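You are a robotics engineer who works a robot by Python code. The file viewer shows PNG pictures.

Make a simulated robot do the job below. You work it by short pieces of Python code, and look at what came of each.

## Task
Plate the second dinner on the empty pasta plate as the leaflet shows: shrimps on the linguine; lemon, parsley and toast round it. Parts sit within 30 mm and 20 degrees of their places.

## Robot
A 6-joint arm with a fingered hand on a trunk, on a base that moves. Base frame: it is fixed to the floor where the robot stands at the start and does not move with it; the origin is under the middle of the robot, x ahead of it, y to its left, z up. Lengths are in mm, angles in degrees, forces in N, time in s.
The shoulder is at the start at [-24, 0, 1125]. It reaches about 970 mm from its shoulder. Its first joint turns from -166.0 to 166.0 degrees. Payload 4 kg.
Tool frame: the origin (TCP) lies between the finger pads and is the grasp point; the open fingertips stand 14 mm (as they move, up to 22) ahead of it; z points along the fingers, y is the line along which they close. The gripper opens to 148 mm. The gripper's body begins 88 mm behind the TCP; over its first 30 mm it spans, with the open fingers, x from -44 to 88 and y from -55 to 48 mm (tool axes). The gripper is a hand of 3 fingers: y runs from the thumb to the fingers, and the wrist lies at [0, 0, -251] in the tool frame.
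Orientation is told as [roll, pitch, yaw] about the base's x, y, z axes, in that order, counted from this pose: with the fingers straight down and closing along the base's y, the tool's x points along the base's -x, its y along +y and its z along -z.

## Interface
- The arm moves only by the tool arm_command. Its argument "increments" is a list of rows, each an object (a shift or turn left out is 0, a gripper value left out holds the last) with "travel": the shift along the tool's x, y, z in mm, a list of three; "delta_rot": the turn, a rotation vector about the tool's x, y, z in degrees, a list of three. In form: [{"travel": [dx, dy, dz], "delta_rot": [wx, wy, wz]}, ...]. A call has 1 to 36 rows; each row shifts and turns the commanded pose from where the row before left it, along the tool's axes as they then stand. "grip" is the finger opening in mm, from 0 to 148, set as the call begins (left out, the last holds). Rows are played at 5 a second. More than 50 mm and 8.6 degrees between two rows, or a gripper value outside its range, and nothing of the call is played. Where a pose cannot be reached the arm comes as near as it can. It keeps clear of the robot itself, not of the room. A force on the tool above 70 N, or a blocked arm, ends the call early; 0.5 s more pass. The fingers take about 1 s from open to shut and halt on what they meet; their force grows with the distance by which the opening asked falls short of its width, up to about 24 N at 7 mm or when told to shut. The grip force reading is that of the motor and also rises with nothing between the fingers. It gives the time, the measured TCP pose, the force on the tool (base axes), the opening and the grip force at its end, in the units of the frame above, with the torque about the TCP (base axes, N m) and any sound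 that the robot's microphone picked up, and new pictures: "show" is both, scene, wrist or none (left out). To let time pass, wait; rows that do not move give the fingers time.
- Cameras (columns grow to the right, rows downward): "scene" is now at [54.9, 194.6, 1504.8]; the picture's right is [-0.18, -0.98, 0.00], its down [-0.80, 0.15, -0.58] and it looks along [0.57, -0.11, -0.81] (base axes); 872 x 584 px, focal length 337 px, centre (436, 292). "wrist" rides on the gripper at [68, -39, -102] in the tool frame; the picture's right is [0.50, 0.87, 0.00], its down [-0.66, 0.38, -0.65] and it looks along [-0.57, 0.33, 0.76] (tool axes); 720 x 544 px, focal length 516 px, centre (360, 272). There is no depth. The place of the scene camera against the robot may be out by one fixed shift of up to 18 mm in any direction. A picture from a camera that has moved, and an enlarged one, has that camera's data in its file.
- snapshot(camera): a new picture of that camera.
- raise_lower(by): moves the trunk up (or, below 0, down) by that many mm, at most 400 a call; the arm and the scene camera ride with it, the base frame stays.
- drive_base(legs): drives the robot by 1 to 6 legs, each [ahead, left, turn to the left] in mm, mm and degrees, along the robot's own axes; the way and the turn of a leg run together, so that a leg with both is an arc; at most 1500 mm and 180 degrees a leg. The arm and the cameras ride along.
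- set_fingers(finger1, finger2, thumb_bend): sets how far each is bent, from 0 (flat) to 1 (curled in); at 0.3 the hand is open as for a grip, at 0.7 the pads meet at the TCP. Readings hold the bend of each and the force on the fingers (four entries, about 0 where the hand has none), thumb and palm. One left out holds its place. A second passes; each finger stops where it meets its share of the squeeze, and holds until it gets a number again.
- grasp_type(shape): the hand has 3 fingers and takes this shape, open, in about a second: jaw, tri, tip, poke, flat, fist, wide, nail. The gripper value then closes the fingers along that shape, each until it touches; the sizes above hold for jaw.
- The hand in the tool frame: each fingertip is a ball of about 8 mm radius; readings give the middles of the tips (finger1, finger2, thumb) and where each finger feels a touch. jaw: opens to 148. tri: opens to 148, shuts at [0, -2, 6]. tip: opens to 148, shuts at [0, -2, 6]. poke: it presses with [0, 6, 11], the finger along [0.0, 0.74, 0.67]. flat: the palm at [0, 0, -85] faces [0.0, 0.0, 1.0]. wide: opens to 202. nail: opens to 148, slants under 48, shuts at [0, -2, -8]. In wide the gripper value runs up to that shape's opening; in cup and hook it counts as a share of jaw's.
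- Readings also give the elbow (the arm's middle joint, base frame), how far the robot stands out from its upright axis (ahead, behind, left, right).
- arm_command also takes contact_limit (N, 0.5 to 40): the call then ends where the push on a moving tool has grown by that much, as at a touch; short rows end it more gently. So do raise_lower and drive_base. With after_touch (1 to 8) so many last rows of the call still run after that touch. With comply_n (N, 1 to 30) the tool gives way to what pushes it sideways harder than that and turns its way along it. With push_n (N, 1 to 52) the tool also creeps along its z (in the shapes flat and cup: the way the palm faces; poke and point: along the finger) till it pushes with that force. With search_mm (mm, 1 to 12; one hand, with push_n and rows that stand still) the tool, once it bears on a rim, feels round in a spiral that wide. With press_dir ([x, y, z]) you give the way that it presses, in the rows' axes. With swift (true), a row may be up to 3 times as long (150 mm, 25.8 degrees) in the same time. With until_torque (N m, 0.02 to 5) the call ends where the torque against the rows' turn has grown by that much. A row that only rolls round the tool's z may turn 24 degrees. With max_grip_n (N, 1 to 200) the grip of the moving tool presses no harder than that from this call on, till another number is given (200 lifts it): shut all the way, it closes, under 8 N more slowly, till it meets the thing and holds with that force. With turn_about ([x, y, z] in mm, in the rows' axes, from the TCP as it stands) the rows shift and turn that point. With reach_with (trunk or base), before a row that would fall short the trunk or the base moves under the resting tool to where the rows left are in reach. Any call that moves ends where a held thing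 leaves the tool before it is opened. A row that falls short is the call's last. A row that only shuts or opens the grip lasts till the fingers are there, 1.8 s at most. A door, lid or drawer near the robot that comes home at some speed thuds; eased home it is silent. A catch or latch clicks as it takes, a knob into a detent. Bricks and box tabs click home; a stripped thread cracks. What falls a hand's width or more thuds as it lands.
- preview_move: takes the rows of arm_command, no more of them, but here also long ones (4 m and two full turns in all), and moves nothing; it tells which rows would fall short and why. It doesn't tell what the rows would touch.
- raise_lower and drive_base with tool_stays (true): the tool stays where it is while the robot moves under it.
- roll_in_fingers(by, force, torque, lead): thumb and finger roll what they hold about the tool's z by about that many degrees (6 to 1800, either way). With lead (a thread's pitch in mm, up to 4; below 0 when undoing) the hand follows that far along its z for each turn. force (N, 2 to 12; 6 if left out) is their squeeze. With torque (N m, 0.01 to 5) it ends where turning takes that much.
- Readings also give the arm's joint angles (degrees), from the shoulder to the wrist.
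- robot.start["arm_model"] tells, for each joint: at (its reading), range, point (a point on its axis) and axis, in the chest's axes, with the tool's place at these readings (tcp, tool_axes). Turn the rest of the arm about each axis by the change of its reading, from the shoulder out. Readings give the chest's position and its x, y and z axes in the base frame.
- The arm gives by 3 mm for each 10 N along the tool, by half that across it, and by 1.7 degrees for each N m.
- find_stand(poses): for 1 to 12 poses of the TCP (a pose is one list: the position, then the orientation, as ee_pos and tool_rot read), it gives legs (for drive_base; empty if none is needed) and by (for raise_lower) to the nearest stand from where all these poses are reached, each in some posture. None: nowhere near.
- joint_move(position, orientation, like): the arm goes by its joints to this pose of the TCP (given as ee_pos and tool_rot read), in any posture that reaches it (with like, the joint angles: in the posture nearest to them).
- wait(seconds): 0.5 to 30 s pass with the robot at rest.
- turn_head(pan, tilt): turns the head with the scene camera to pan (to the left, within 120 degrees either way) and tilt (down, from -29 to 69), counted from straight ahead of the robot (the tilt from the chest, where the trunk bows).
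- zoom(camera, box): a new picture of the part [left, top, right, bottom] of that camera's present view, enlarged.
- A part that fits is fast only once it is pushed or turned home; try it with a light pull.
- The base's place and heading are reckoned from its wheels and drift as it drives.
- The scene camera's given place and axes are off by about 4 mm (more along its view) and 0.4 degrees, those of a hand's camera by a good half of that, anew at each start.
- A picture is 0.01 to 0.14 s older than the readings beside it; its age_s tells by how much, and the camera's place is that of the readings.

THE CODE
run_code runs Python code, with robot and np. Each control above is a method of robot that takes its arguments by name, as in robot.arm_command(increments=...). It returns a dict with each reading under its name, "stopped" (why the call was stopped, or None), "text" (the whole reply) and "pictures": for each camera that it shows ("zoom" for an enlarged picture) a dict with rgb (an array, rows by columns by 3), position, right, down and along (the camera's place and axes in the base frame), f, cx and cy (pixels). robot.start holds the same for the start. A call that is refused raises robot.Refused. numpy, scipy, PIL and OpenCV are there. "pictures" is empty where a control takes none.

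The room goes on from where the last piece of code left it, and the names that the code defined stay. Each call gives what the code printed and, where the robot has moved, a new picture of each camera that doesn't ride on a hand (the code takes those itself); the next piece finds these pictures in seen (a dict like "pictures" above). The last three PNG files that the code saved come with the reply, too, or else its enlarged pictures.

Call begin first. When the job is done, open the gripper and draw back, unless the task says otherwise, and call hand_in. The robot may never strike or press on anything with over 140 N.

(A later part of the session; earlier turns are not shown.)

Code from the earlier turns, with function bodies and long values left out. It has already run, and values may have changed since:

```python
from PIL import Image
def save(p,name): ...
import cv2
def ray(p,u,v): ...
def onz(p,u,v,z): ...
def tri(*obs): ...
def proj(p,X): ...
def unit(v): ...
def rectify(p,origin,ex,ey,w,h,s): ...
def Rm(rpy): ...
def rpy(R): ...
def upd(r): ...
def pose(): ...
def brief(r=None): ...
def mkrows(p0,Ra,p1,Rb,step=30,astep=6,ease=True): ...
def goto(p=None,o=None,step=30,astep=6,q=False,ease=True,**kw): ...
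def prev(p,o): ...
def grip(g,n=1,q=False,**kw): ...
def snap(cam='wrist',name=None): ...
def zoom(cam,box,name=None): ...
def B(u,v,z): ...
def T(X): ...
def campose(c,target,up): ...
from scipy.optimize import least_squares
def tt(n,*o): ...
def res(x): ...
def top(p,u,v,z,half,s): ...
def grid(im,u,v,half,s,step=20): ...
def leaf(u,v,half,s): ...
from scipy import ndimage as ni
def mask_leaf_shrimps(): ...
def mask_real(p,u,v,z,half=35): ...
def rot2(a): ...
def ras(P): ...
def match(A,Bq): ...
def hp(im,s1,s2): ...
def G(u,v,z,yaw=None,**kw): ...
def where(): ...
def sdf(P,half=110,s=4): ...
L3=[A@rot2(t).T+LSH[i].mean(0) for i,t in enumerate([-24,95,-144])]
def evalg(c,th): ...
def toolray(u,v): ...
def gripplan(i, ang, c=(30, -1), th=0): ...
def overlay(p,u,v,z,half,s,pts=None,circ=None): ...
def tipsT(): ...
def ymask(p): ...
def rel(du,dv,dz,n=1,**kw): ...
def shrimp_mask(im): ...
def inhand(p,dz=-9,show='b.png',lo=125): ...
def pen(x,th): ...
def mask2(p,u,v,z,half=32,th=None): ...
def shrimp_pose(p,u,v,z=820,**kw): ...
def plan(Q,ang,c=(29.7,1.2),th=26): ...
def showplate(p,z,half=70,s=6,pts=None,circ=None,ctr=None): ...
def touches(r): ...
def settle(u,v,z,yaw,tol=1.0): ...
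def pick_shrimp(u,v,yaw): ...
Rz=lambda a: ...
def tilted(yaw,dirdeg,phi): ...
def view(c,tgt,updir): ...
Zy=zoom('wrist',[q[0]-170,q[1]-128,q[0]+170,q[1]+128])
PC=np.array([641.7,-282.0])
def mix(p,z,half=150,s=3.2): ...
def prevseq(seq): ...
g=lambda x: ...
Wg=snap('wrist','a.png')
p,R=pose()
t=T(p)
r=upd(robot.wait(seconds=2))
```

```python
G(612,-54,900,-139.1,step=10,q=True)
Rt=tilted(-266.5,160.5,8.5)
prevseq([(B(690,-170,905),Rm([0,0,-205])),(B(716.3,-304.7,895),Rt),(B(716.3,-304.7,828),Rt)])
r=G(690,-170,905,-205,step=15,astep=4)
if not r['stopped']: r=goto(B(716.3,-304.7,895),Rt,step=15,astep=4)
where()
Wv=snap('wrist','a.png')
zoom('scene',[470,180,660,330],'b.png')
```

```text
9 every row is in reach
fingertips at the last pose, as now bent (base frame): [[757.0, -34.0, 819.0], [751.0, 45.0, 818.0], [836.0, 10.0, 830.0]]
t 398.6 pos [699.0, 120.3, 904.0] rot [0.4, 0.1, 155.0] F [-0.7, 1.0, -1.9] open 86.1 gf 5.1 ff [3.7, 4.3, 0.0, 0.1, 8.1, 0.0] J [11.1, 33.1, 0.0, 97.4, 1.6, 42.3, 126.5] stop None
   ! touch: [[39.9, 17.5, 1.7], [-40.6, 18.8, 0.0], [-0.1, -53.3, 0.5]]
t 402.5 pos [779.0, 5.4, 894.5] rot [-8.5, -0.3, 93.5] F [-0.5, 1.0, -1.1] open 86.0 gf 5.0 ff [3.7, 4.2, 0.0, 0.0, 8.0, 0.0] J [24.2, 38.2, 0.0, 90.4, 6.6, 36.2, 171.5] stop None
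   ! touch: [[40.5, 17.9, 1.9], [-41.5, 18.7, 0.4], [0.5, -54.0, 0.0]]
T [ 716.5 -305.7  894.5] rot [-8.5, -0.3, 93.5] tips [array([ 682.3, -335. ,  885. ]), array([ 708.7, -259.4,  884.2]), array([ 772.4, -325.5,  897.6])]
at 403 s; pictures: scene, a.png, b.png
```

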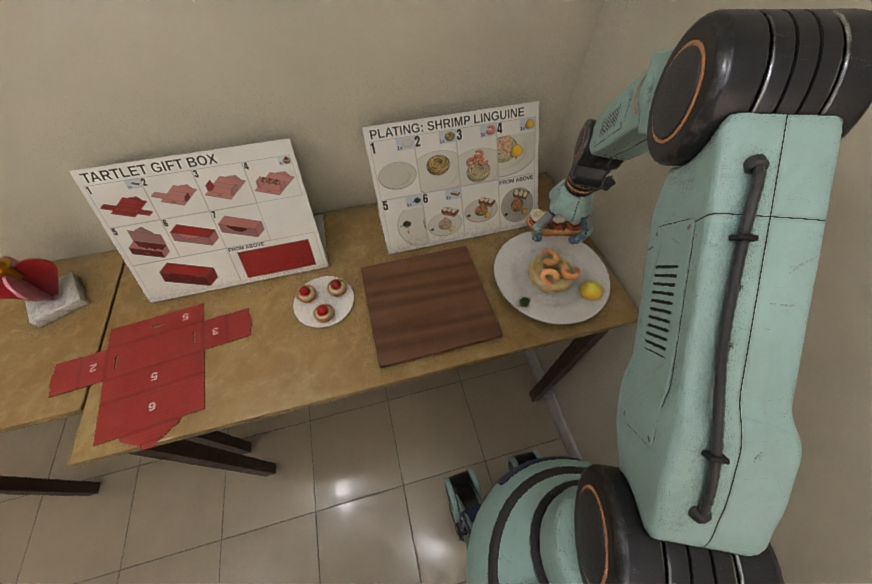

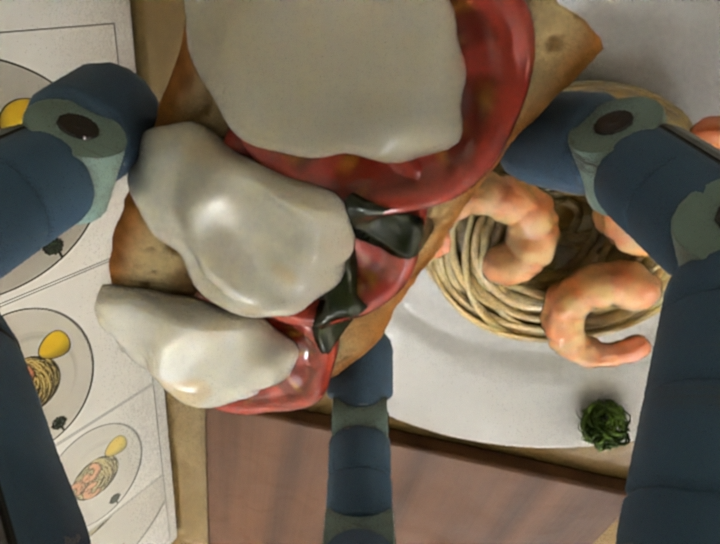

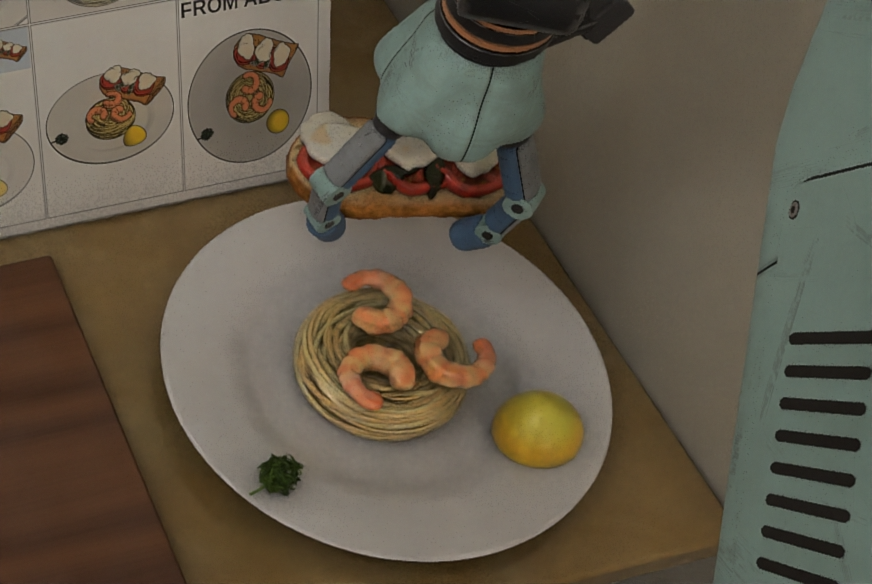

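```python
r=goto(B(716.5,-305.3,870),Rt,step=8)
r=goto(B(716.5,-305.3,848),Rt,step=3,contact_limit=1.5); where()
snap('wrist','a.png')
zoom('scene',[490,200,630,310],'b.png')
```

```text
t 404.0 pos [777.1, 5.9, 868.8] rot [-8.5, -0.2, 93.6] F [-0.4, 0.0, -0.2] open 86.0 gf 5.3 ff [3.8, 4.1, 0.1, 0.1, 7.8, 0.0] J [24.1, 40.7, 0.0, 90.6, 7.0, 33.5, 171.0] stop None
   ! touch: [[39.0, 17.3, 2.6], [-41.2, 19.2, -0.3], [0.3, -54.8, 0.7]]
t 406.2 pos [780.0, 5.3, 848.2] rot [-8.4, 0.1, 93.2] F [-0.7, 0.3, -1.2] open 85.7 gf 5.1 ff [3.7, 3.9, 0.0, 0.0, 7.9, 0.1] J [23.8, 43.1, 0.0, 90.0, 6.5, 31.7, 171.9] stop None
   ! touch: [[39.0, 17.4, 1.9], [-41.7, 18.8, -0.2], [-0.8, -53.4, 0.7]]
T [ 717.4 -306.2  848.2] rot [-8.4, 0.1, 93.2] tips [array([ 683. , -335.3,  839. ]), array([ 709.8, -260. ,  837.6]), array([ 773.2, -326.3,  851.2])]
at 406 s; pictures: scene, a.png, b.png
```

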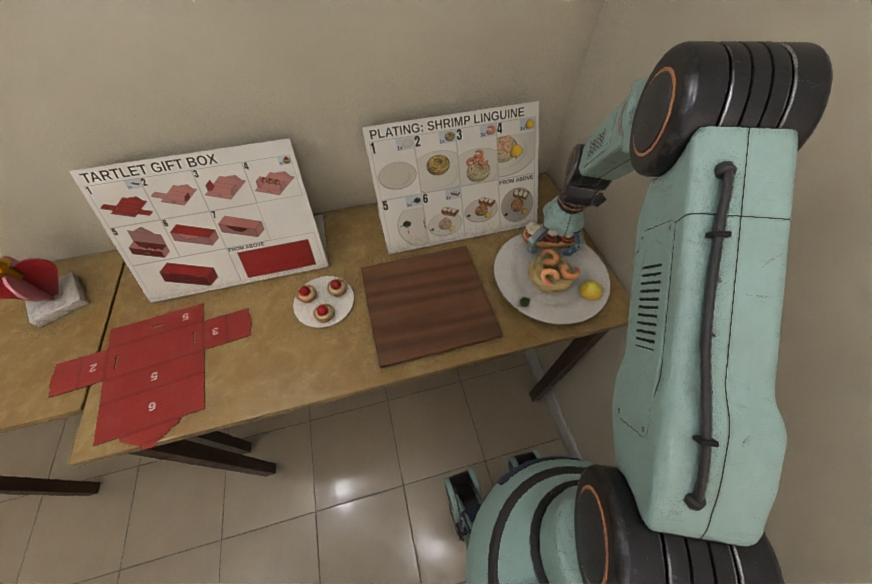

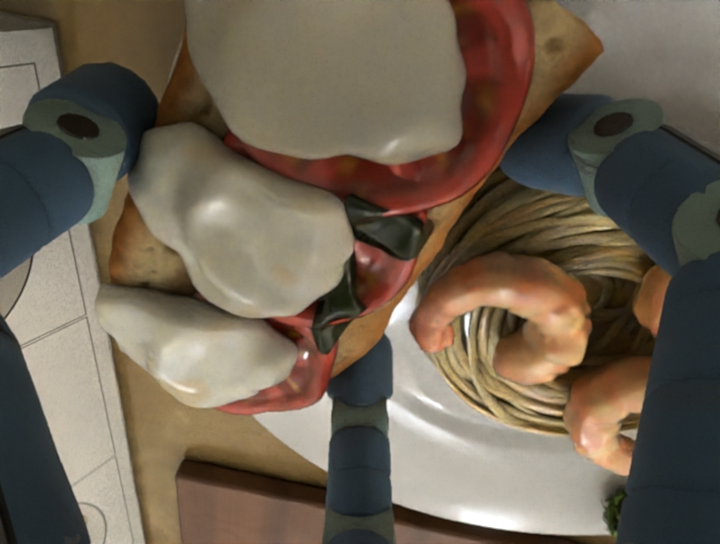

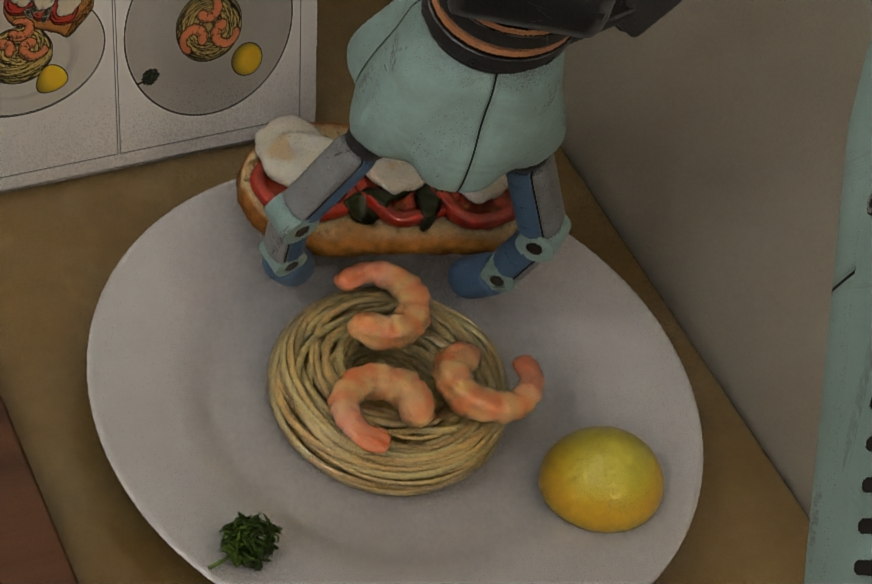

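```python
r=rel(-1,0.3,-26,n=12,contact_limit=2.0); where()
r=upd(robot.wait(seconds=0.8)); brief(r); print(r['torque'])
snap('wrist','a.png')
zoom('scene',[490,200,630,310],'b.png')
```

```text
t 408.9 pos [779.3, 4.9, 829.5] rot [-8.5, 0.1, 93.2] F [0.2, -1.0, -0.6] open 85.6 gf 4.8 ff [3.4, 4.2, 0.1, 0.1, 7.5, 0.1] J [23.7, 45.0, 0.0, 89.9, 6.7, 29.8, 171.7] stop stopped in row 11: the force on the tool changed by as much as was asked; the commanded pose now lies on the row's line, as far along as the tool got
   ! touch: [[39.4, 17.9, 1.4], [-42.1, 18.9, 0.0], [0.0, -55.0, -0.3]]
T [ 716.6 -306.3  829.5] rot [-8.5, 0.1, 93.2] tips [array([ 682.5, -334.3,  821.1]), array([ 709. , -260. ,  818.9]), array([ 772.4, -326.3,  832.6])]
t 409.7 pos [779.4, 4.9, 829.5] rot [-8.5, 0.1, 93.2] F [0.1, -0.7, -0.8] open 85.6 gf 5.0 ff [3.3, 4.2, 0.0, 0.0, 7.3, 0.0] J [23.7, 45.1, 0.0, 89.9, 6.7, 29.8, 171.7] stop None
   ! touch: [[39.9, 18.2, 0.7], [-40.4, 19.3, 0.1], [0.4, -53.8, 0.1]]
[-0.02, 0.0, -0.01]
at 410 s; pictures: scene, a.png, b.png
```

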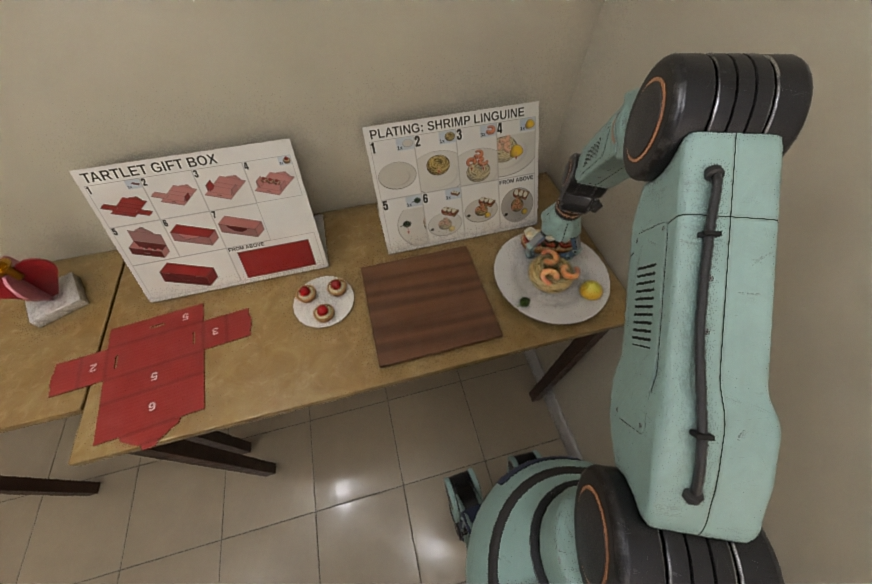

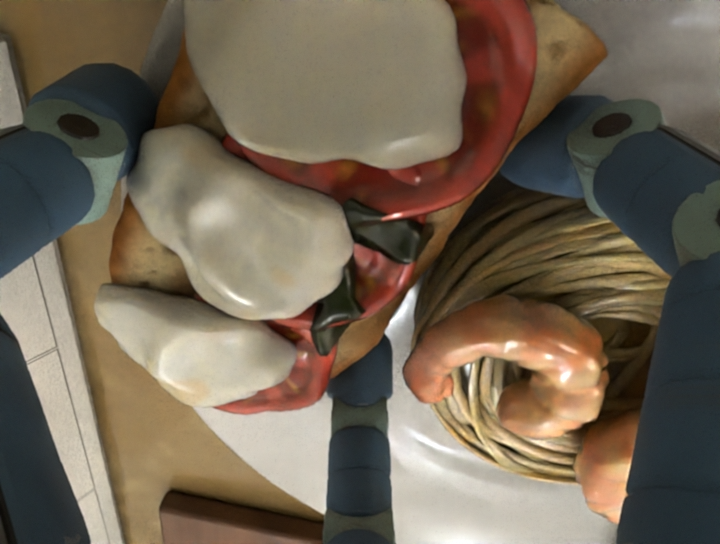

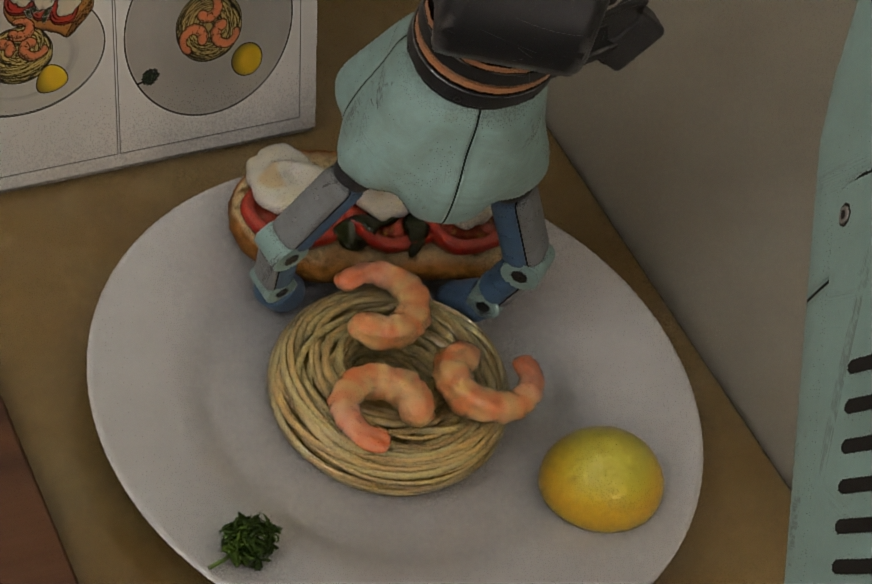

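```python
rel(0,0,-0.7)
grip(94,n=4)
snap('wrist','a.png')
grip(114,n=4); where()
upd(robot.wait(seconds=1.5))
snap('wrist','b.png')
zoom('scene',[490,200,630,310],'c.png')
```

```text
t 410.0 pos [779.4, 4.9, 829.5] rot [-8.5, 0.1, 93.2] F [1.5, 0.1, -0.5] open 85.6 gf 5.0 ff [3.4, 4.2, 0.0, 0.0, 7.4, 0.0] J [23.7, 45.1, 0.0, 89.9, 6.7, 29.8, 171.7] stop None
   ! touch: [[40.1, 18.4, 1.7], [-41.4, 19.1, -0.1], [-0.1, -53.6, 0.2]]
t 413.5 pos [779.3, 4.9, 829.0] rot [-8.5, 0.1, 93.2] F [0.3, 0.0, -0.5] open 88.9 gf 0.1 ff [1.2, 1.5, 0.1, 0.0, 2.1, 0.1] J [23.7, 45.1, 0.0, 89.8, 6.7, 29.8, 171.7] stop None
   ! touch: [[42.9, 17.6, 1.8], [-42.7, 20.1, -0.4], [0.1, -53.2, -2.3]]
t 415.2 pos [779.3, 4.9, 829.2] rot [-8.5, 0.1, 93.2] F [-0.8, -0.5, 0.2] open 114.7 gf 0.2 ff [0.0, 0.0, 0.0, 0.1, 0.0, 0.1] J [23.7, 45.1, 0.0, 89.9, 6.8, 29.8, 171.6] stop None
T [ 716.6 -306.3  829.2] rot [-8.5, 0.1, 93.2] tips [array([ 668.3, -347.9,  818.6]), array([ 706.6, -241.9,  817.8]), array([ 777.8, -328.3,  833. ])]
at 417 s; pictures: scene, a.png, b.png, c.png
```

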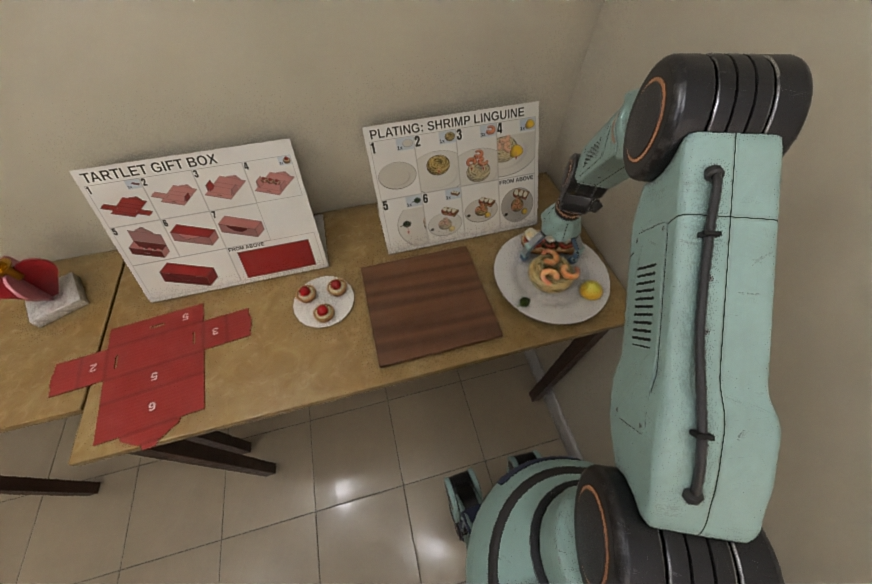

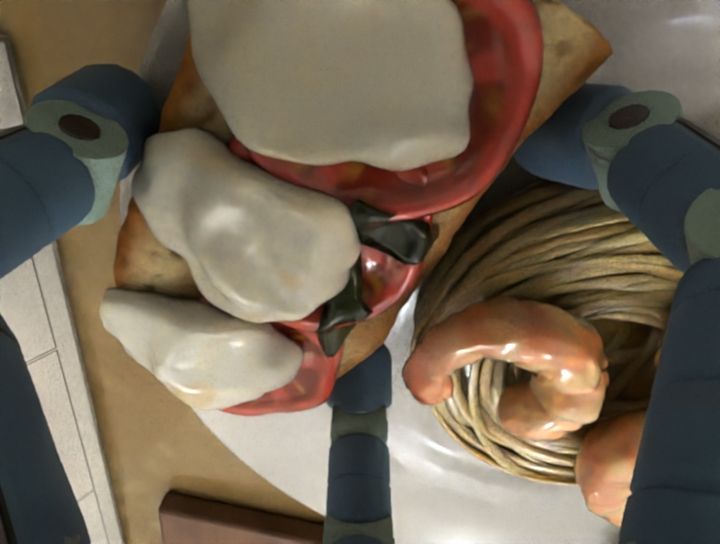

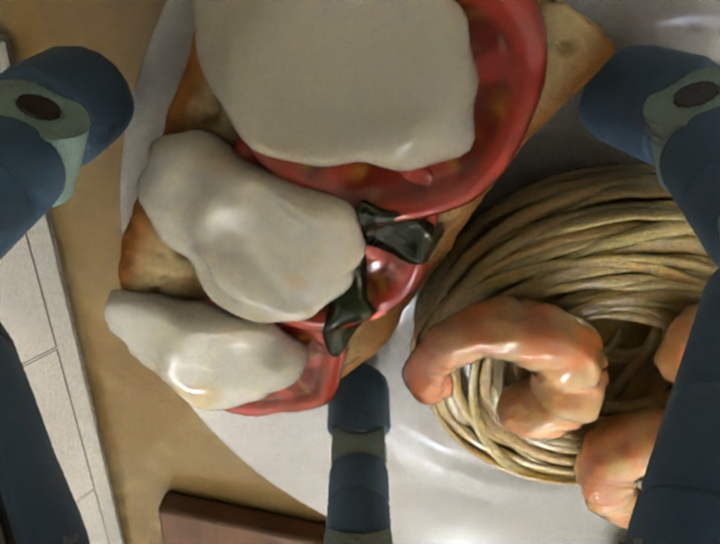

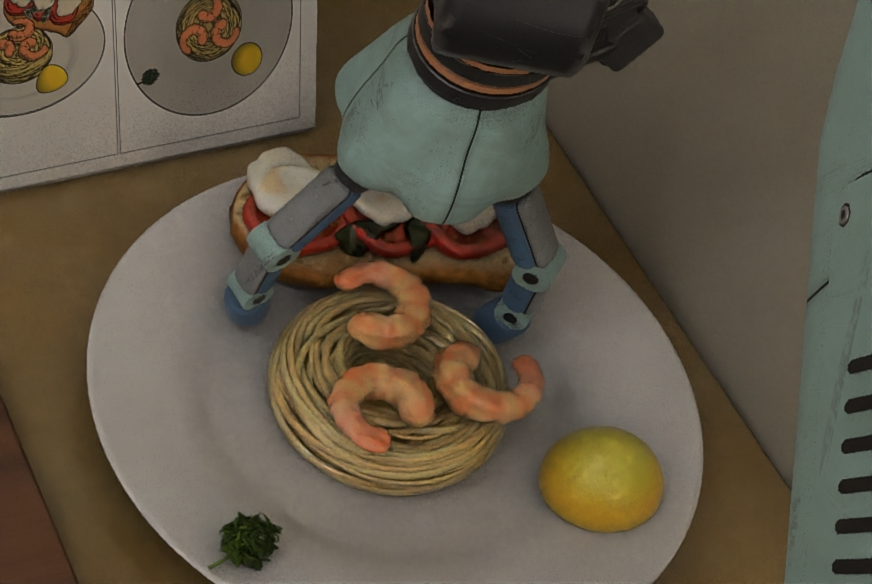

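```python
grip(122,n=2,q=True)
r=rel(0,0,25,n=6,contact_limit=2.5)
r=rel(0,0,60,n=5)
G(680,-250,960,-200,astep=7,grip=148,q=True)
G(680,-210,945,-110,astep=7,q=True)
V1=snap('wrist','a.png'); q=proj(V1,B(735,-320,830))[0]; print(q)
ZV1=zoom('wrist',[q[0]-180,q[1]-136,q[0]+180,q[1]+136])
G(630,-290,945,-20,astep=7,q=True)
V2=snap('wrist','b.png'); q=proj(V2,B(735,-320,830))[0]; print(q)
ZV2=zoom('wrist',[q[0]-200,q[1]-151,q[0]+200,q[1]+151])
pp,RR=view((625,-282,1170),(665,-285,830),(-1,0,0))
goto(pp,RR)
V3=snap('wrist')
Image.fromarray(mix(V3,826)).save('c.png')
```

```text
t 419.1 pos [779.4, 6.4, 854.3] rot [-8.5, 0.1, 93.2] F [0.6, 0.0, 0.7] open 119.9 gf 0.1 ff [0.0, 0.1, 0.0, 0.0, 0.1, 0.0] J [23.8, 42.3, 0.0, 90.2, 6.4, 32.1, 172.0] stop None
t 420.6 pos [777.9, 6.2, 914.2] rot [-8.5, 0.1, 93.2] F [-1.0, 0.0, 0.2] open 119.9 gf 0.0 ff [0.1, 0.0, 0.0, 0.0, 0.1, 0.0] J [24.2, 36.2, 0.0, 90.4, 5.7, 38.2, 172.6] stop None
[502.9 252.9]
[346.5 272.9]
t 432.3 pos [695.1, -8.3, 1043.5] rot [-19.3, 28.5, -11.9] F [-0.3, 0.6, -0.1] open 147.3 gf 0.0 ff [0.0, 0.1, 0.0, 0.0, 0.0, 0.0] J [20.4, 42.0, 0.0, 62.3, -9.4, 100.5, -79.3] stop None
at 432 s; pictures: scene, a.png, b.png, c.png
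```

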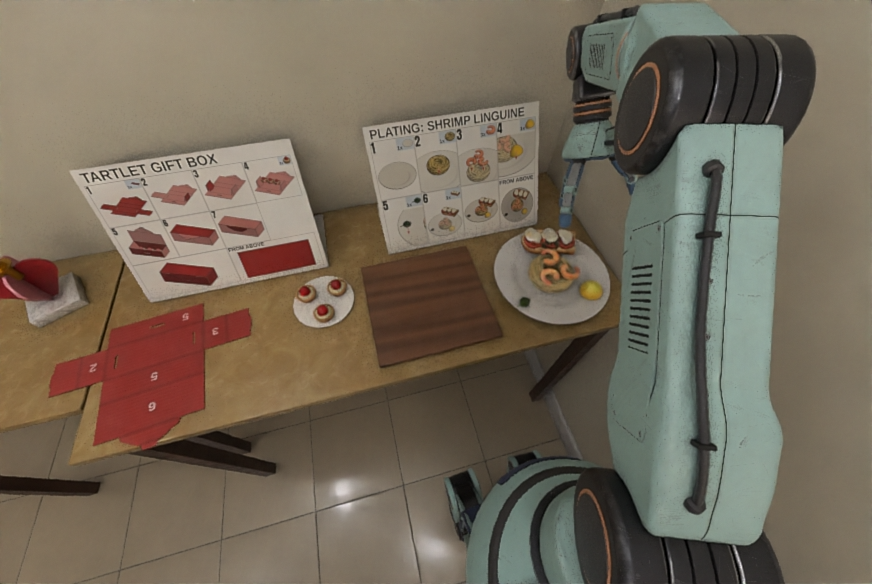

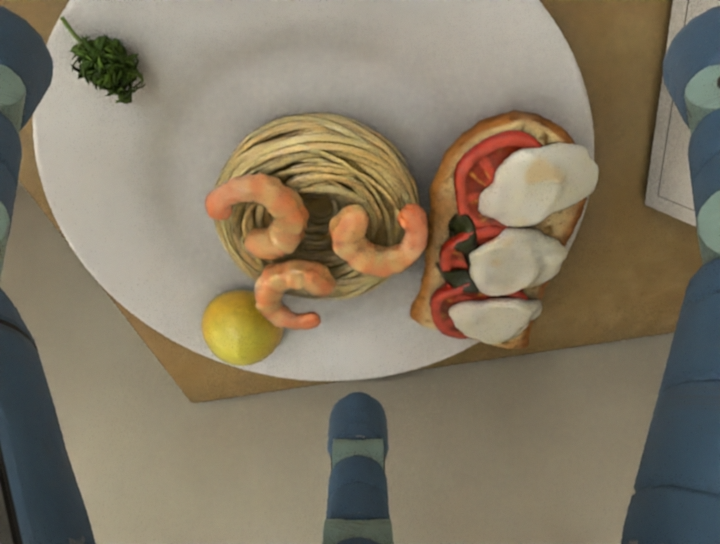

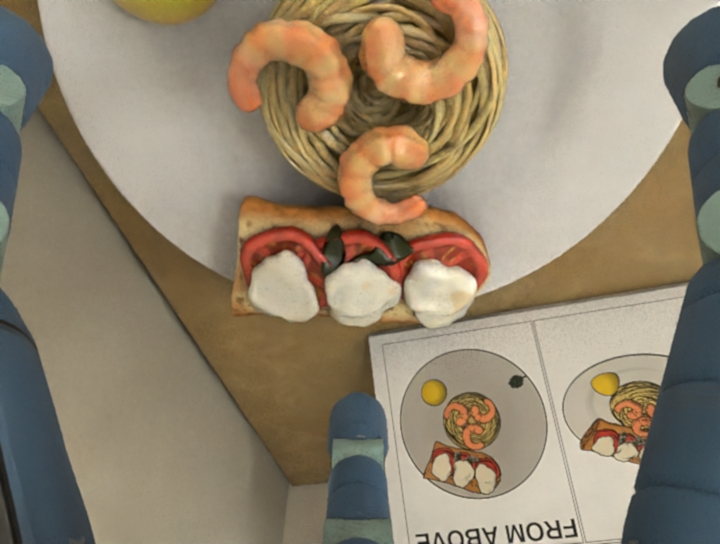

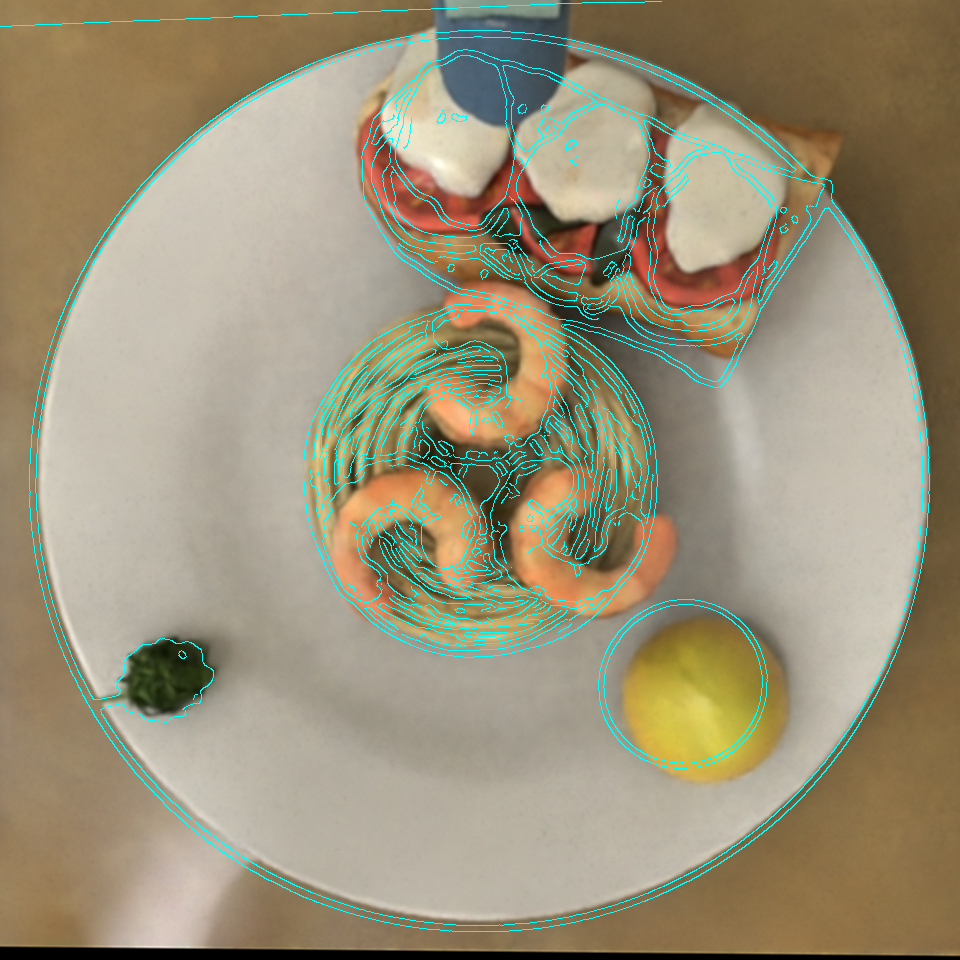

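```python
q=proj(V3,B(735,-320,830))[0]; print(q)
ZV3=zoom('wrist',[q[0]-140,q[1]-106,q[0]+140,q[1]+106])
save(ZV1,'a.png'); save(ZV2,'b.png'); save(ZV3,'c.png')
```

```text
[312.  369.6]
at 432 s; pictures: a.png, b.png, c.png
```

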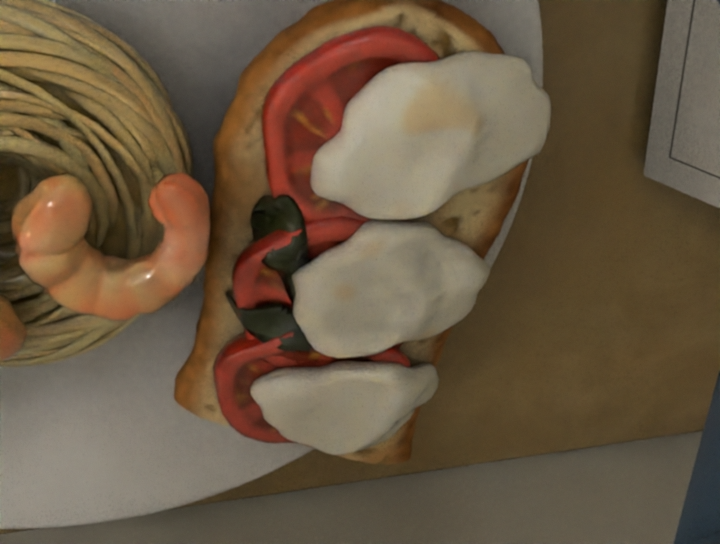

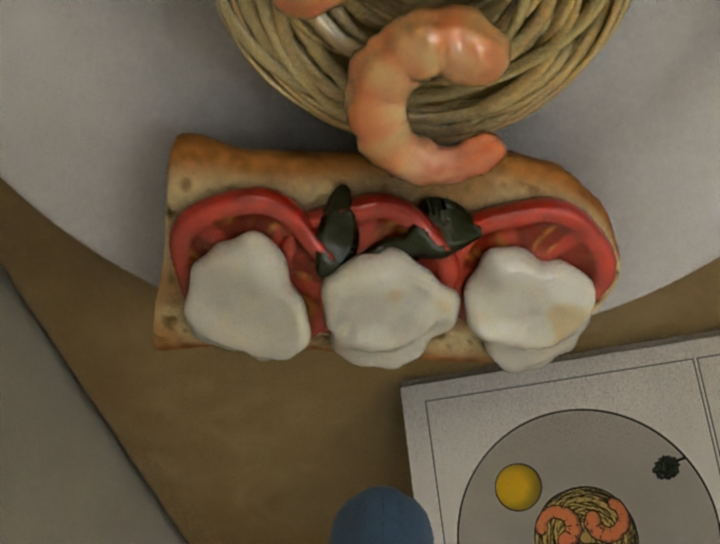

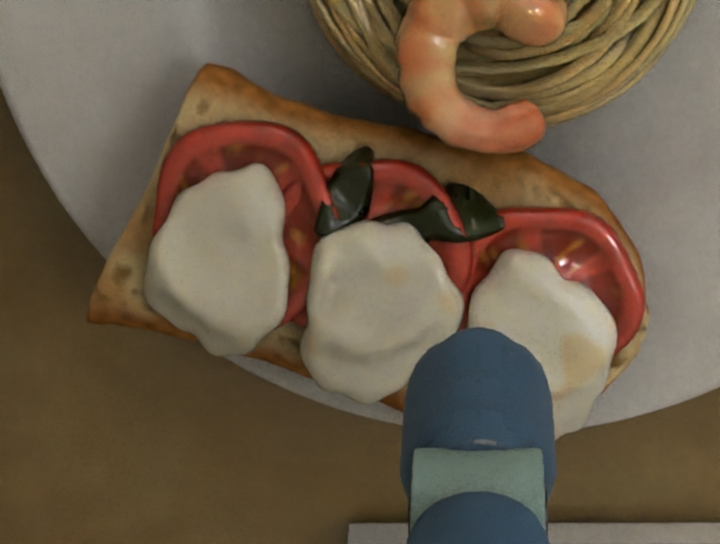

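```python
cR=tt('R',(ZV1,176,398),(ZV2,178,135),(ZV3,206,65))
cL=tt('L',(ZV1,410,461),(ZV2,155,349),(ZV3,88,321))
sR=tt('spot R',(ZV1,210,408),(ZV2,185,184),(ZV3,202,106))
sL=tt('spot L',(ZV2,171,320),(ZV3,122,275))
ch=tt('cheese tip',(ZV1,312,175),(ZV2,510,248),(ZV3,520,250))
d=T(cL-cR); print('tilt across',np.degrees(np.arctan2(d[2]+1,np.hypot(*d[:2]))),'dir',np.degrees(np.arctan2(d[1],d[0])),'leaflet',np.degrees(np.arctan2(-34.5,63.5)))
d=T(sL-sR); print('spots',np.degrees(np.arctan2(d[2],np.hypot(*d[:2]))))
print(T(cR)[:2]-PC,T(cL)[:2]-PC)
for n,a,b,c in [('T head',(352,222),(410,150),None),('T tail',(412,216),(417,206),None),('L head',(262,243),(382,37),None),('R head',(318,280),(318,112),None),('R tail',(311,320),(247,100),None),('R back',(272,282),(297,40),None),('T back',(385,262),(357,175),None)]:
    tt(n,(V1,*a),(V2,*b))
V3z=zoom('wrist',[200,90,520,400]); save(V3z,'a.png')
```

```text
R [ 678.6 -359.4  826.4] [0.9 1.7 1.7]
L [ 744.5 -390.2  839.2] [0.6 0.8 1. ]
spot R [ 688.7 -359.3  834.1] [0.9 0.4 1.1]
spot L [ 733.8 -380.9  837.9] [0.4 0.4]
cheese tip [ 724.3 -275.6  844.4] [0.5 2.  2.1]
tilt across 10.74385771268778 dir -25.030953939313342 leaflet -28.515546810464333
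spots 4.32061915693746
[ 36.9 -77.4] [ 102.8 -108.2]
T head [ 663.  -272.9  842. ] [0.2 0.2]
T tail [ 691.8 -274.9  843.4] [0.6 0.6]
L head [ 615.  -275.5  840.8] [0.5 0.5]
R head [ 636.4 -306.3  842.1] [0.7 0.7]
R tail [ 624.2 -332.5  844.3] [0.3 0.3]
R back [ 609.1 -307.2  835.7] [0.7 0.7]
T back [ 672.  -299.9  841.2] [2.4 2.4]
at 432 s; pictures: a.png
```

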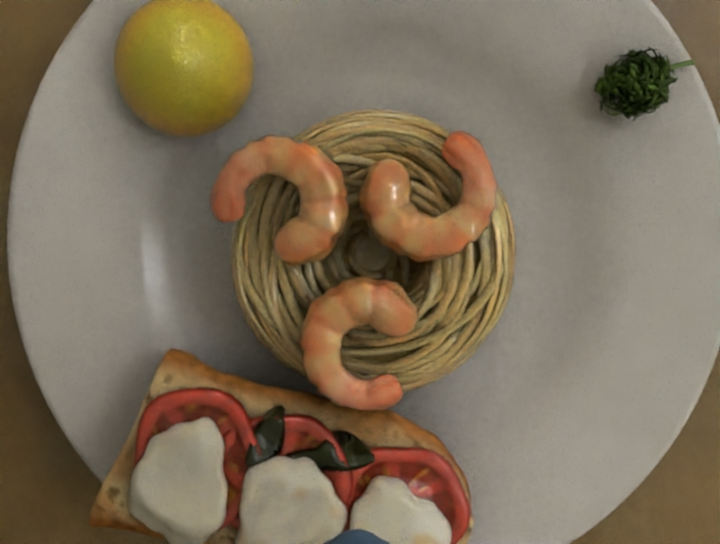

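```python
Za=zoom('wrist',[110,40,610,470])
upd(robot.wait(seconds=30))
Zb=zoom('wrist',[110,40,610,470])
for n,u,v,z,h in [('toast',730,-335,836,35),('lemon',572,-352,820,35),('parsley',580,-184,822,22),('shrimps',640,-285,842,60)]:
    a=g(top(Za,u,v,z,h,5)); b=g(top(Zb,u,v,z,h,5))
    print(n,'shift in 30 s (mm): %.2f %.2f'%tuple(np.array(cv2.phaseCorrelate(a,b)[0])/5))
s_=least_squares(lambda x:[np.linalg.norm(T(onz(V3z,u,v,822))[:2]-x[:2])-x[2] for u,v in [(8,235),(83,0),(660,0),(720,140),(720,345),(553,544),(97,480)]],[640,-280,140]); print('plate',s_.x); PCn=s_.x[:2]
im=top(V3z,PCn[0],PCn[1],842,70,4); f=im.astype(float)
m=ni.binary_fill_holes(ni.binary_opening((f[...,0]>1.27*f[...,1])&(f[...,0]>95),iterations=3))
lab,n=ni.label(ni.binary_closing(m,iterations=3))
for i in range(1,n+1):
    y,x=np.nonzero(lab==i)
    if len(y)<8000: continue
    Q=np.stack([70-(y+.5)/4,70-(x+.5)/4],1); k=np.argmin([np.linalg.norm(Q.mean(0)-a.mean(0)) for a in L3])
    print('shrimp',k,'area',len(y)/16,'offset',Q.mean(0)-L3[k].mean(0),'turn',match(Q,L3[k]))
print('lemon',T(onz(V3z,184,67,818))[:2]-PCn-[-63.4,-63.4],'parsley',T(onz(V3z,636,83,824))[:2]-PCn-[-62,98.5],'nest',T(onz(V3z,373,252,818))[:2]-PCn)
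d=T(onz(V3z,693,62,823)-onz(V3z,636,83,824)); print('parsley stem dir',np.degrees(np.arctan2(d[1],d[0])),'leaflet 110')
Image.fromarray(np.hstack([showplate(Zy,842,70,4.5,pts=[k+PCn for k in L3]),showplate(V3z,842,70,4.5,pts=[k+PCn for k in L3])])).save('a.png')
```

```text
toast shift in 30 s (mm): -0.01 -0.02
lemon shift in 30 s (mm): -0.02 -0.01
parsley shift in 30 s (mm): 0.10 0.10
shrimps shift in 30 s (mm): -0.03 -0.04
plate [ 640.8 -283.9  140.8]
shrimp 0 area 1425.0 offset [9.3 0.4] turn (np.int64(-5), np.float64(0.58))
shrimp 0 area 522.875 offset [ 25.4 -49.3] turn (np.int64(-90), np.float64(0.27))
shrimp 2 area 1219.1875 offset [-2.  -4.5] turn (np.int64(-5), np.float64(0.91))
shrimp 1 area 1191.625 offset [-4.  -2.9] turn (np.int64(0), np.float64(0.91))
lemon [-5.2 -6.5] parsley [1.3 1.9] nest [2.2 2. ]
parsley stem dir 109.83611117266848 leaflet 110
at 462 s; pictures: scene, a.png
```

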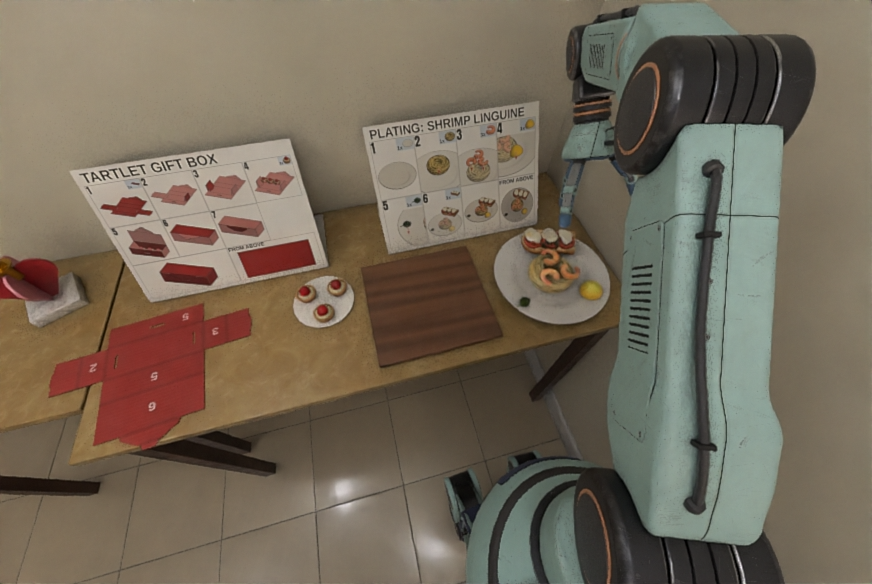

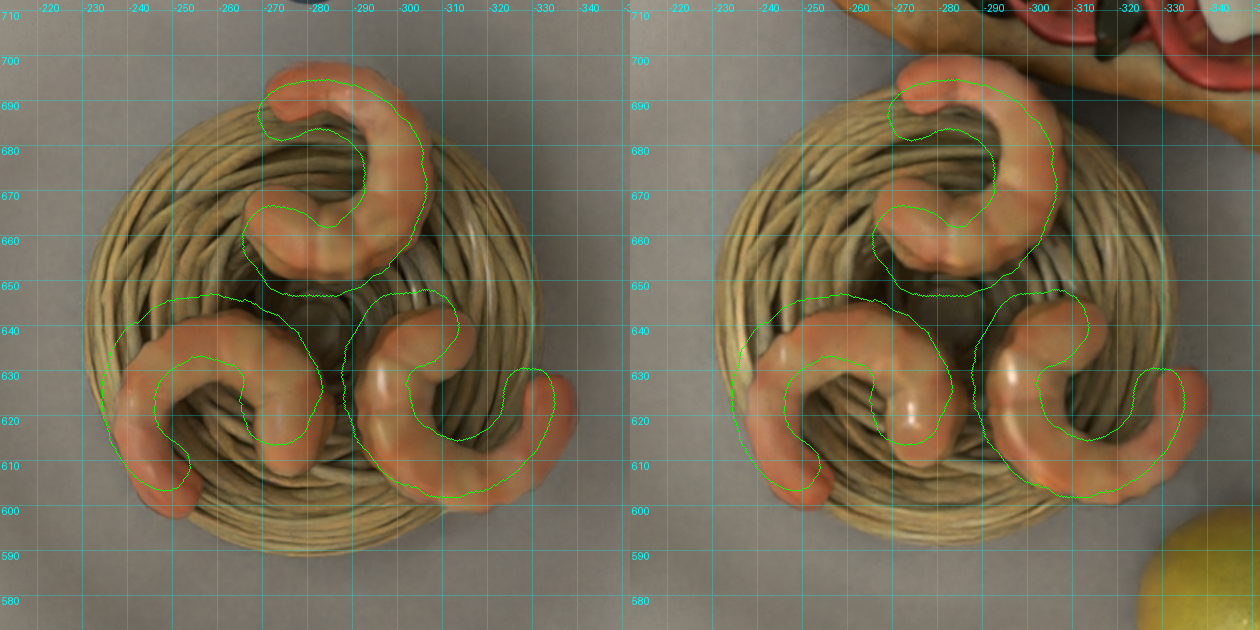

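```python
G(500,-140,1080,0,step=25,astep=5,grip=148)
Zfin=zoom('scene',[440,170,660,340],'a.png')
```

```text
t 464.8 pos [512.7, 71.1, 1081.6] rot [0.0, 0.0, 0.0] F [-0.6, -0.8, -0.2] open 147.3 gf 0.1 ff [0.0, 0.0, 0.0, 0.0, 0.0, 0.0] J [13.4, -7.8, 0.0, 125.5, 2.1, 54.9, -80.7] stop None
at 465 s; pictures: scene, a.png
```

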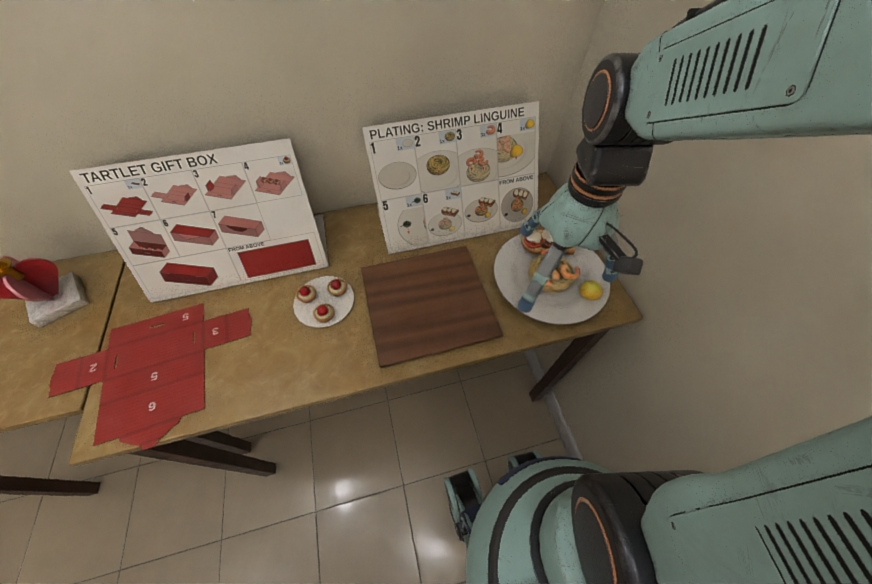

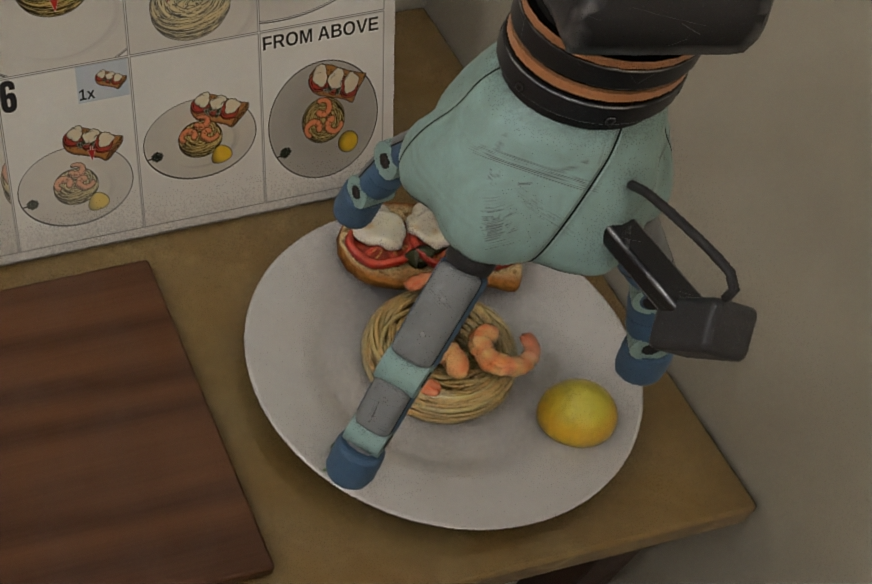

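```python
G(480,-230,1130,0,step=25,q=True) if False else None
G(490,10,1090,0,step=25)
Wf=snap('wrist')
Zfin=zoom('scene',[440,170,660,340],'a.png')
```

```text
t 466.9 pos [446.0, 203.1, 1090.2] rot [0.1, 0.0, 0.0] F [0.9, -0.8, 0.7] open 147.3 gf 0.1 ff [0.0, 0.0, 0.1, 0.0, 0.1, 0.0] J [-14.5, -9.5, 0.0, 126.0, -2.1, 56.1, -50.6] stop None
at 467 s; pictures: scene, a.png
```

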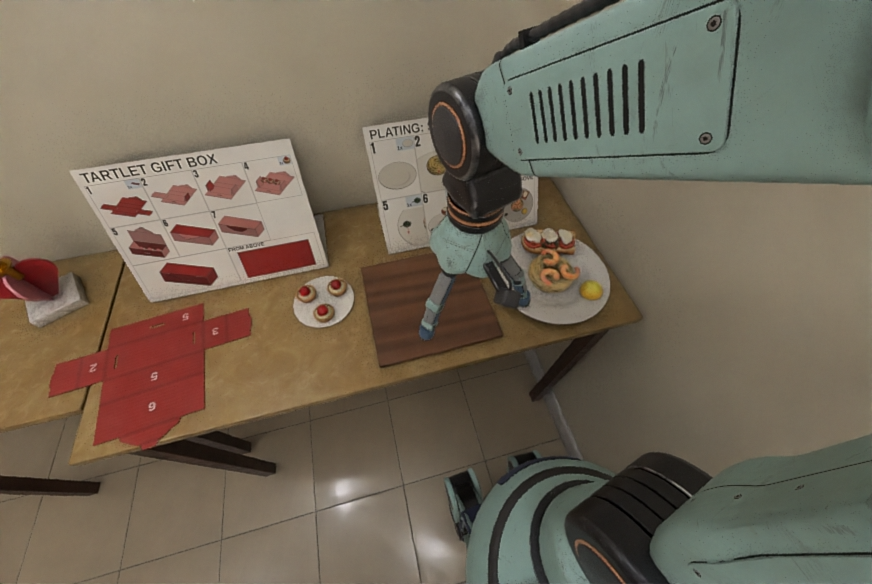

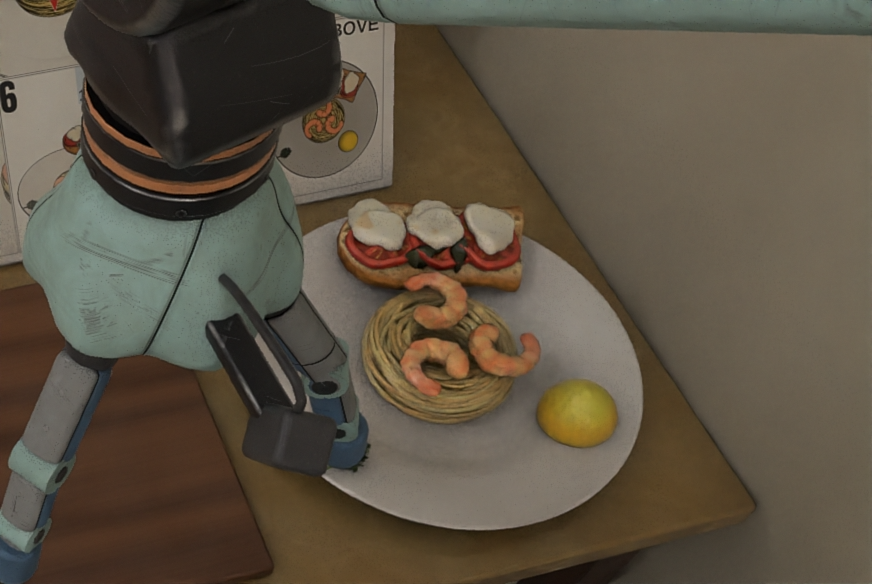

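Request:
hand_in()

```text
Handed in.
```

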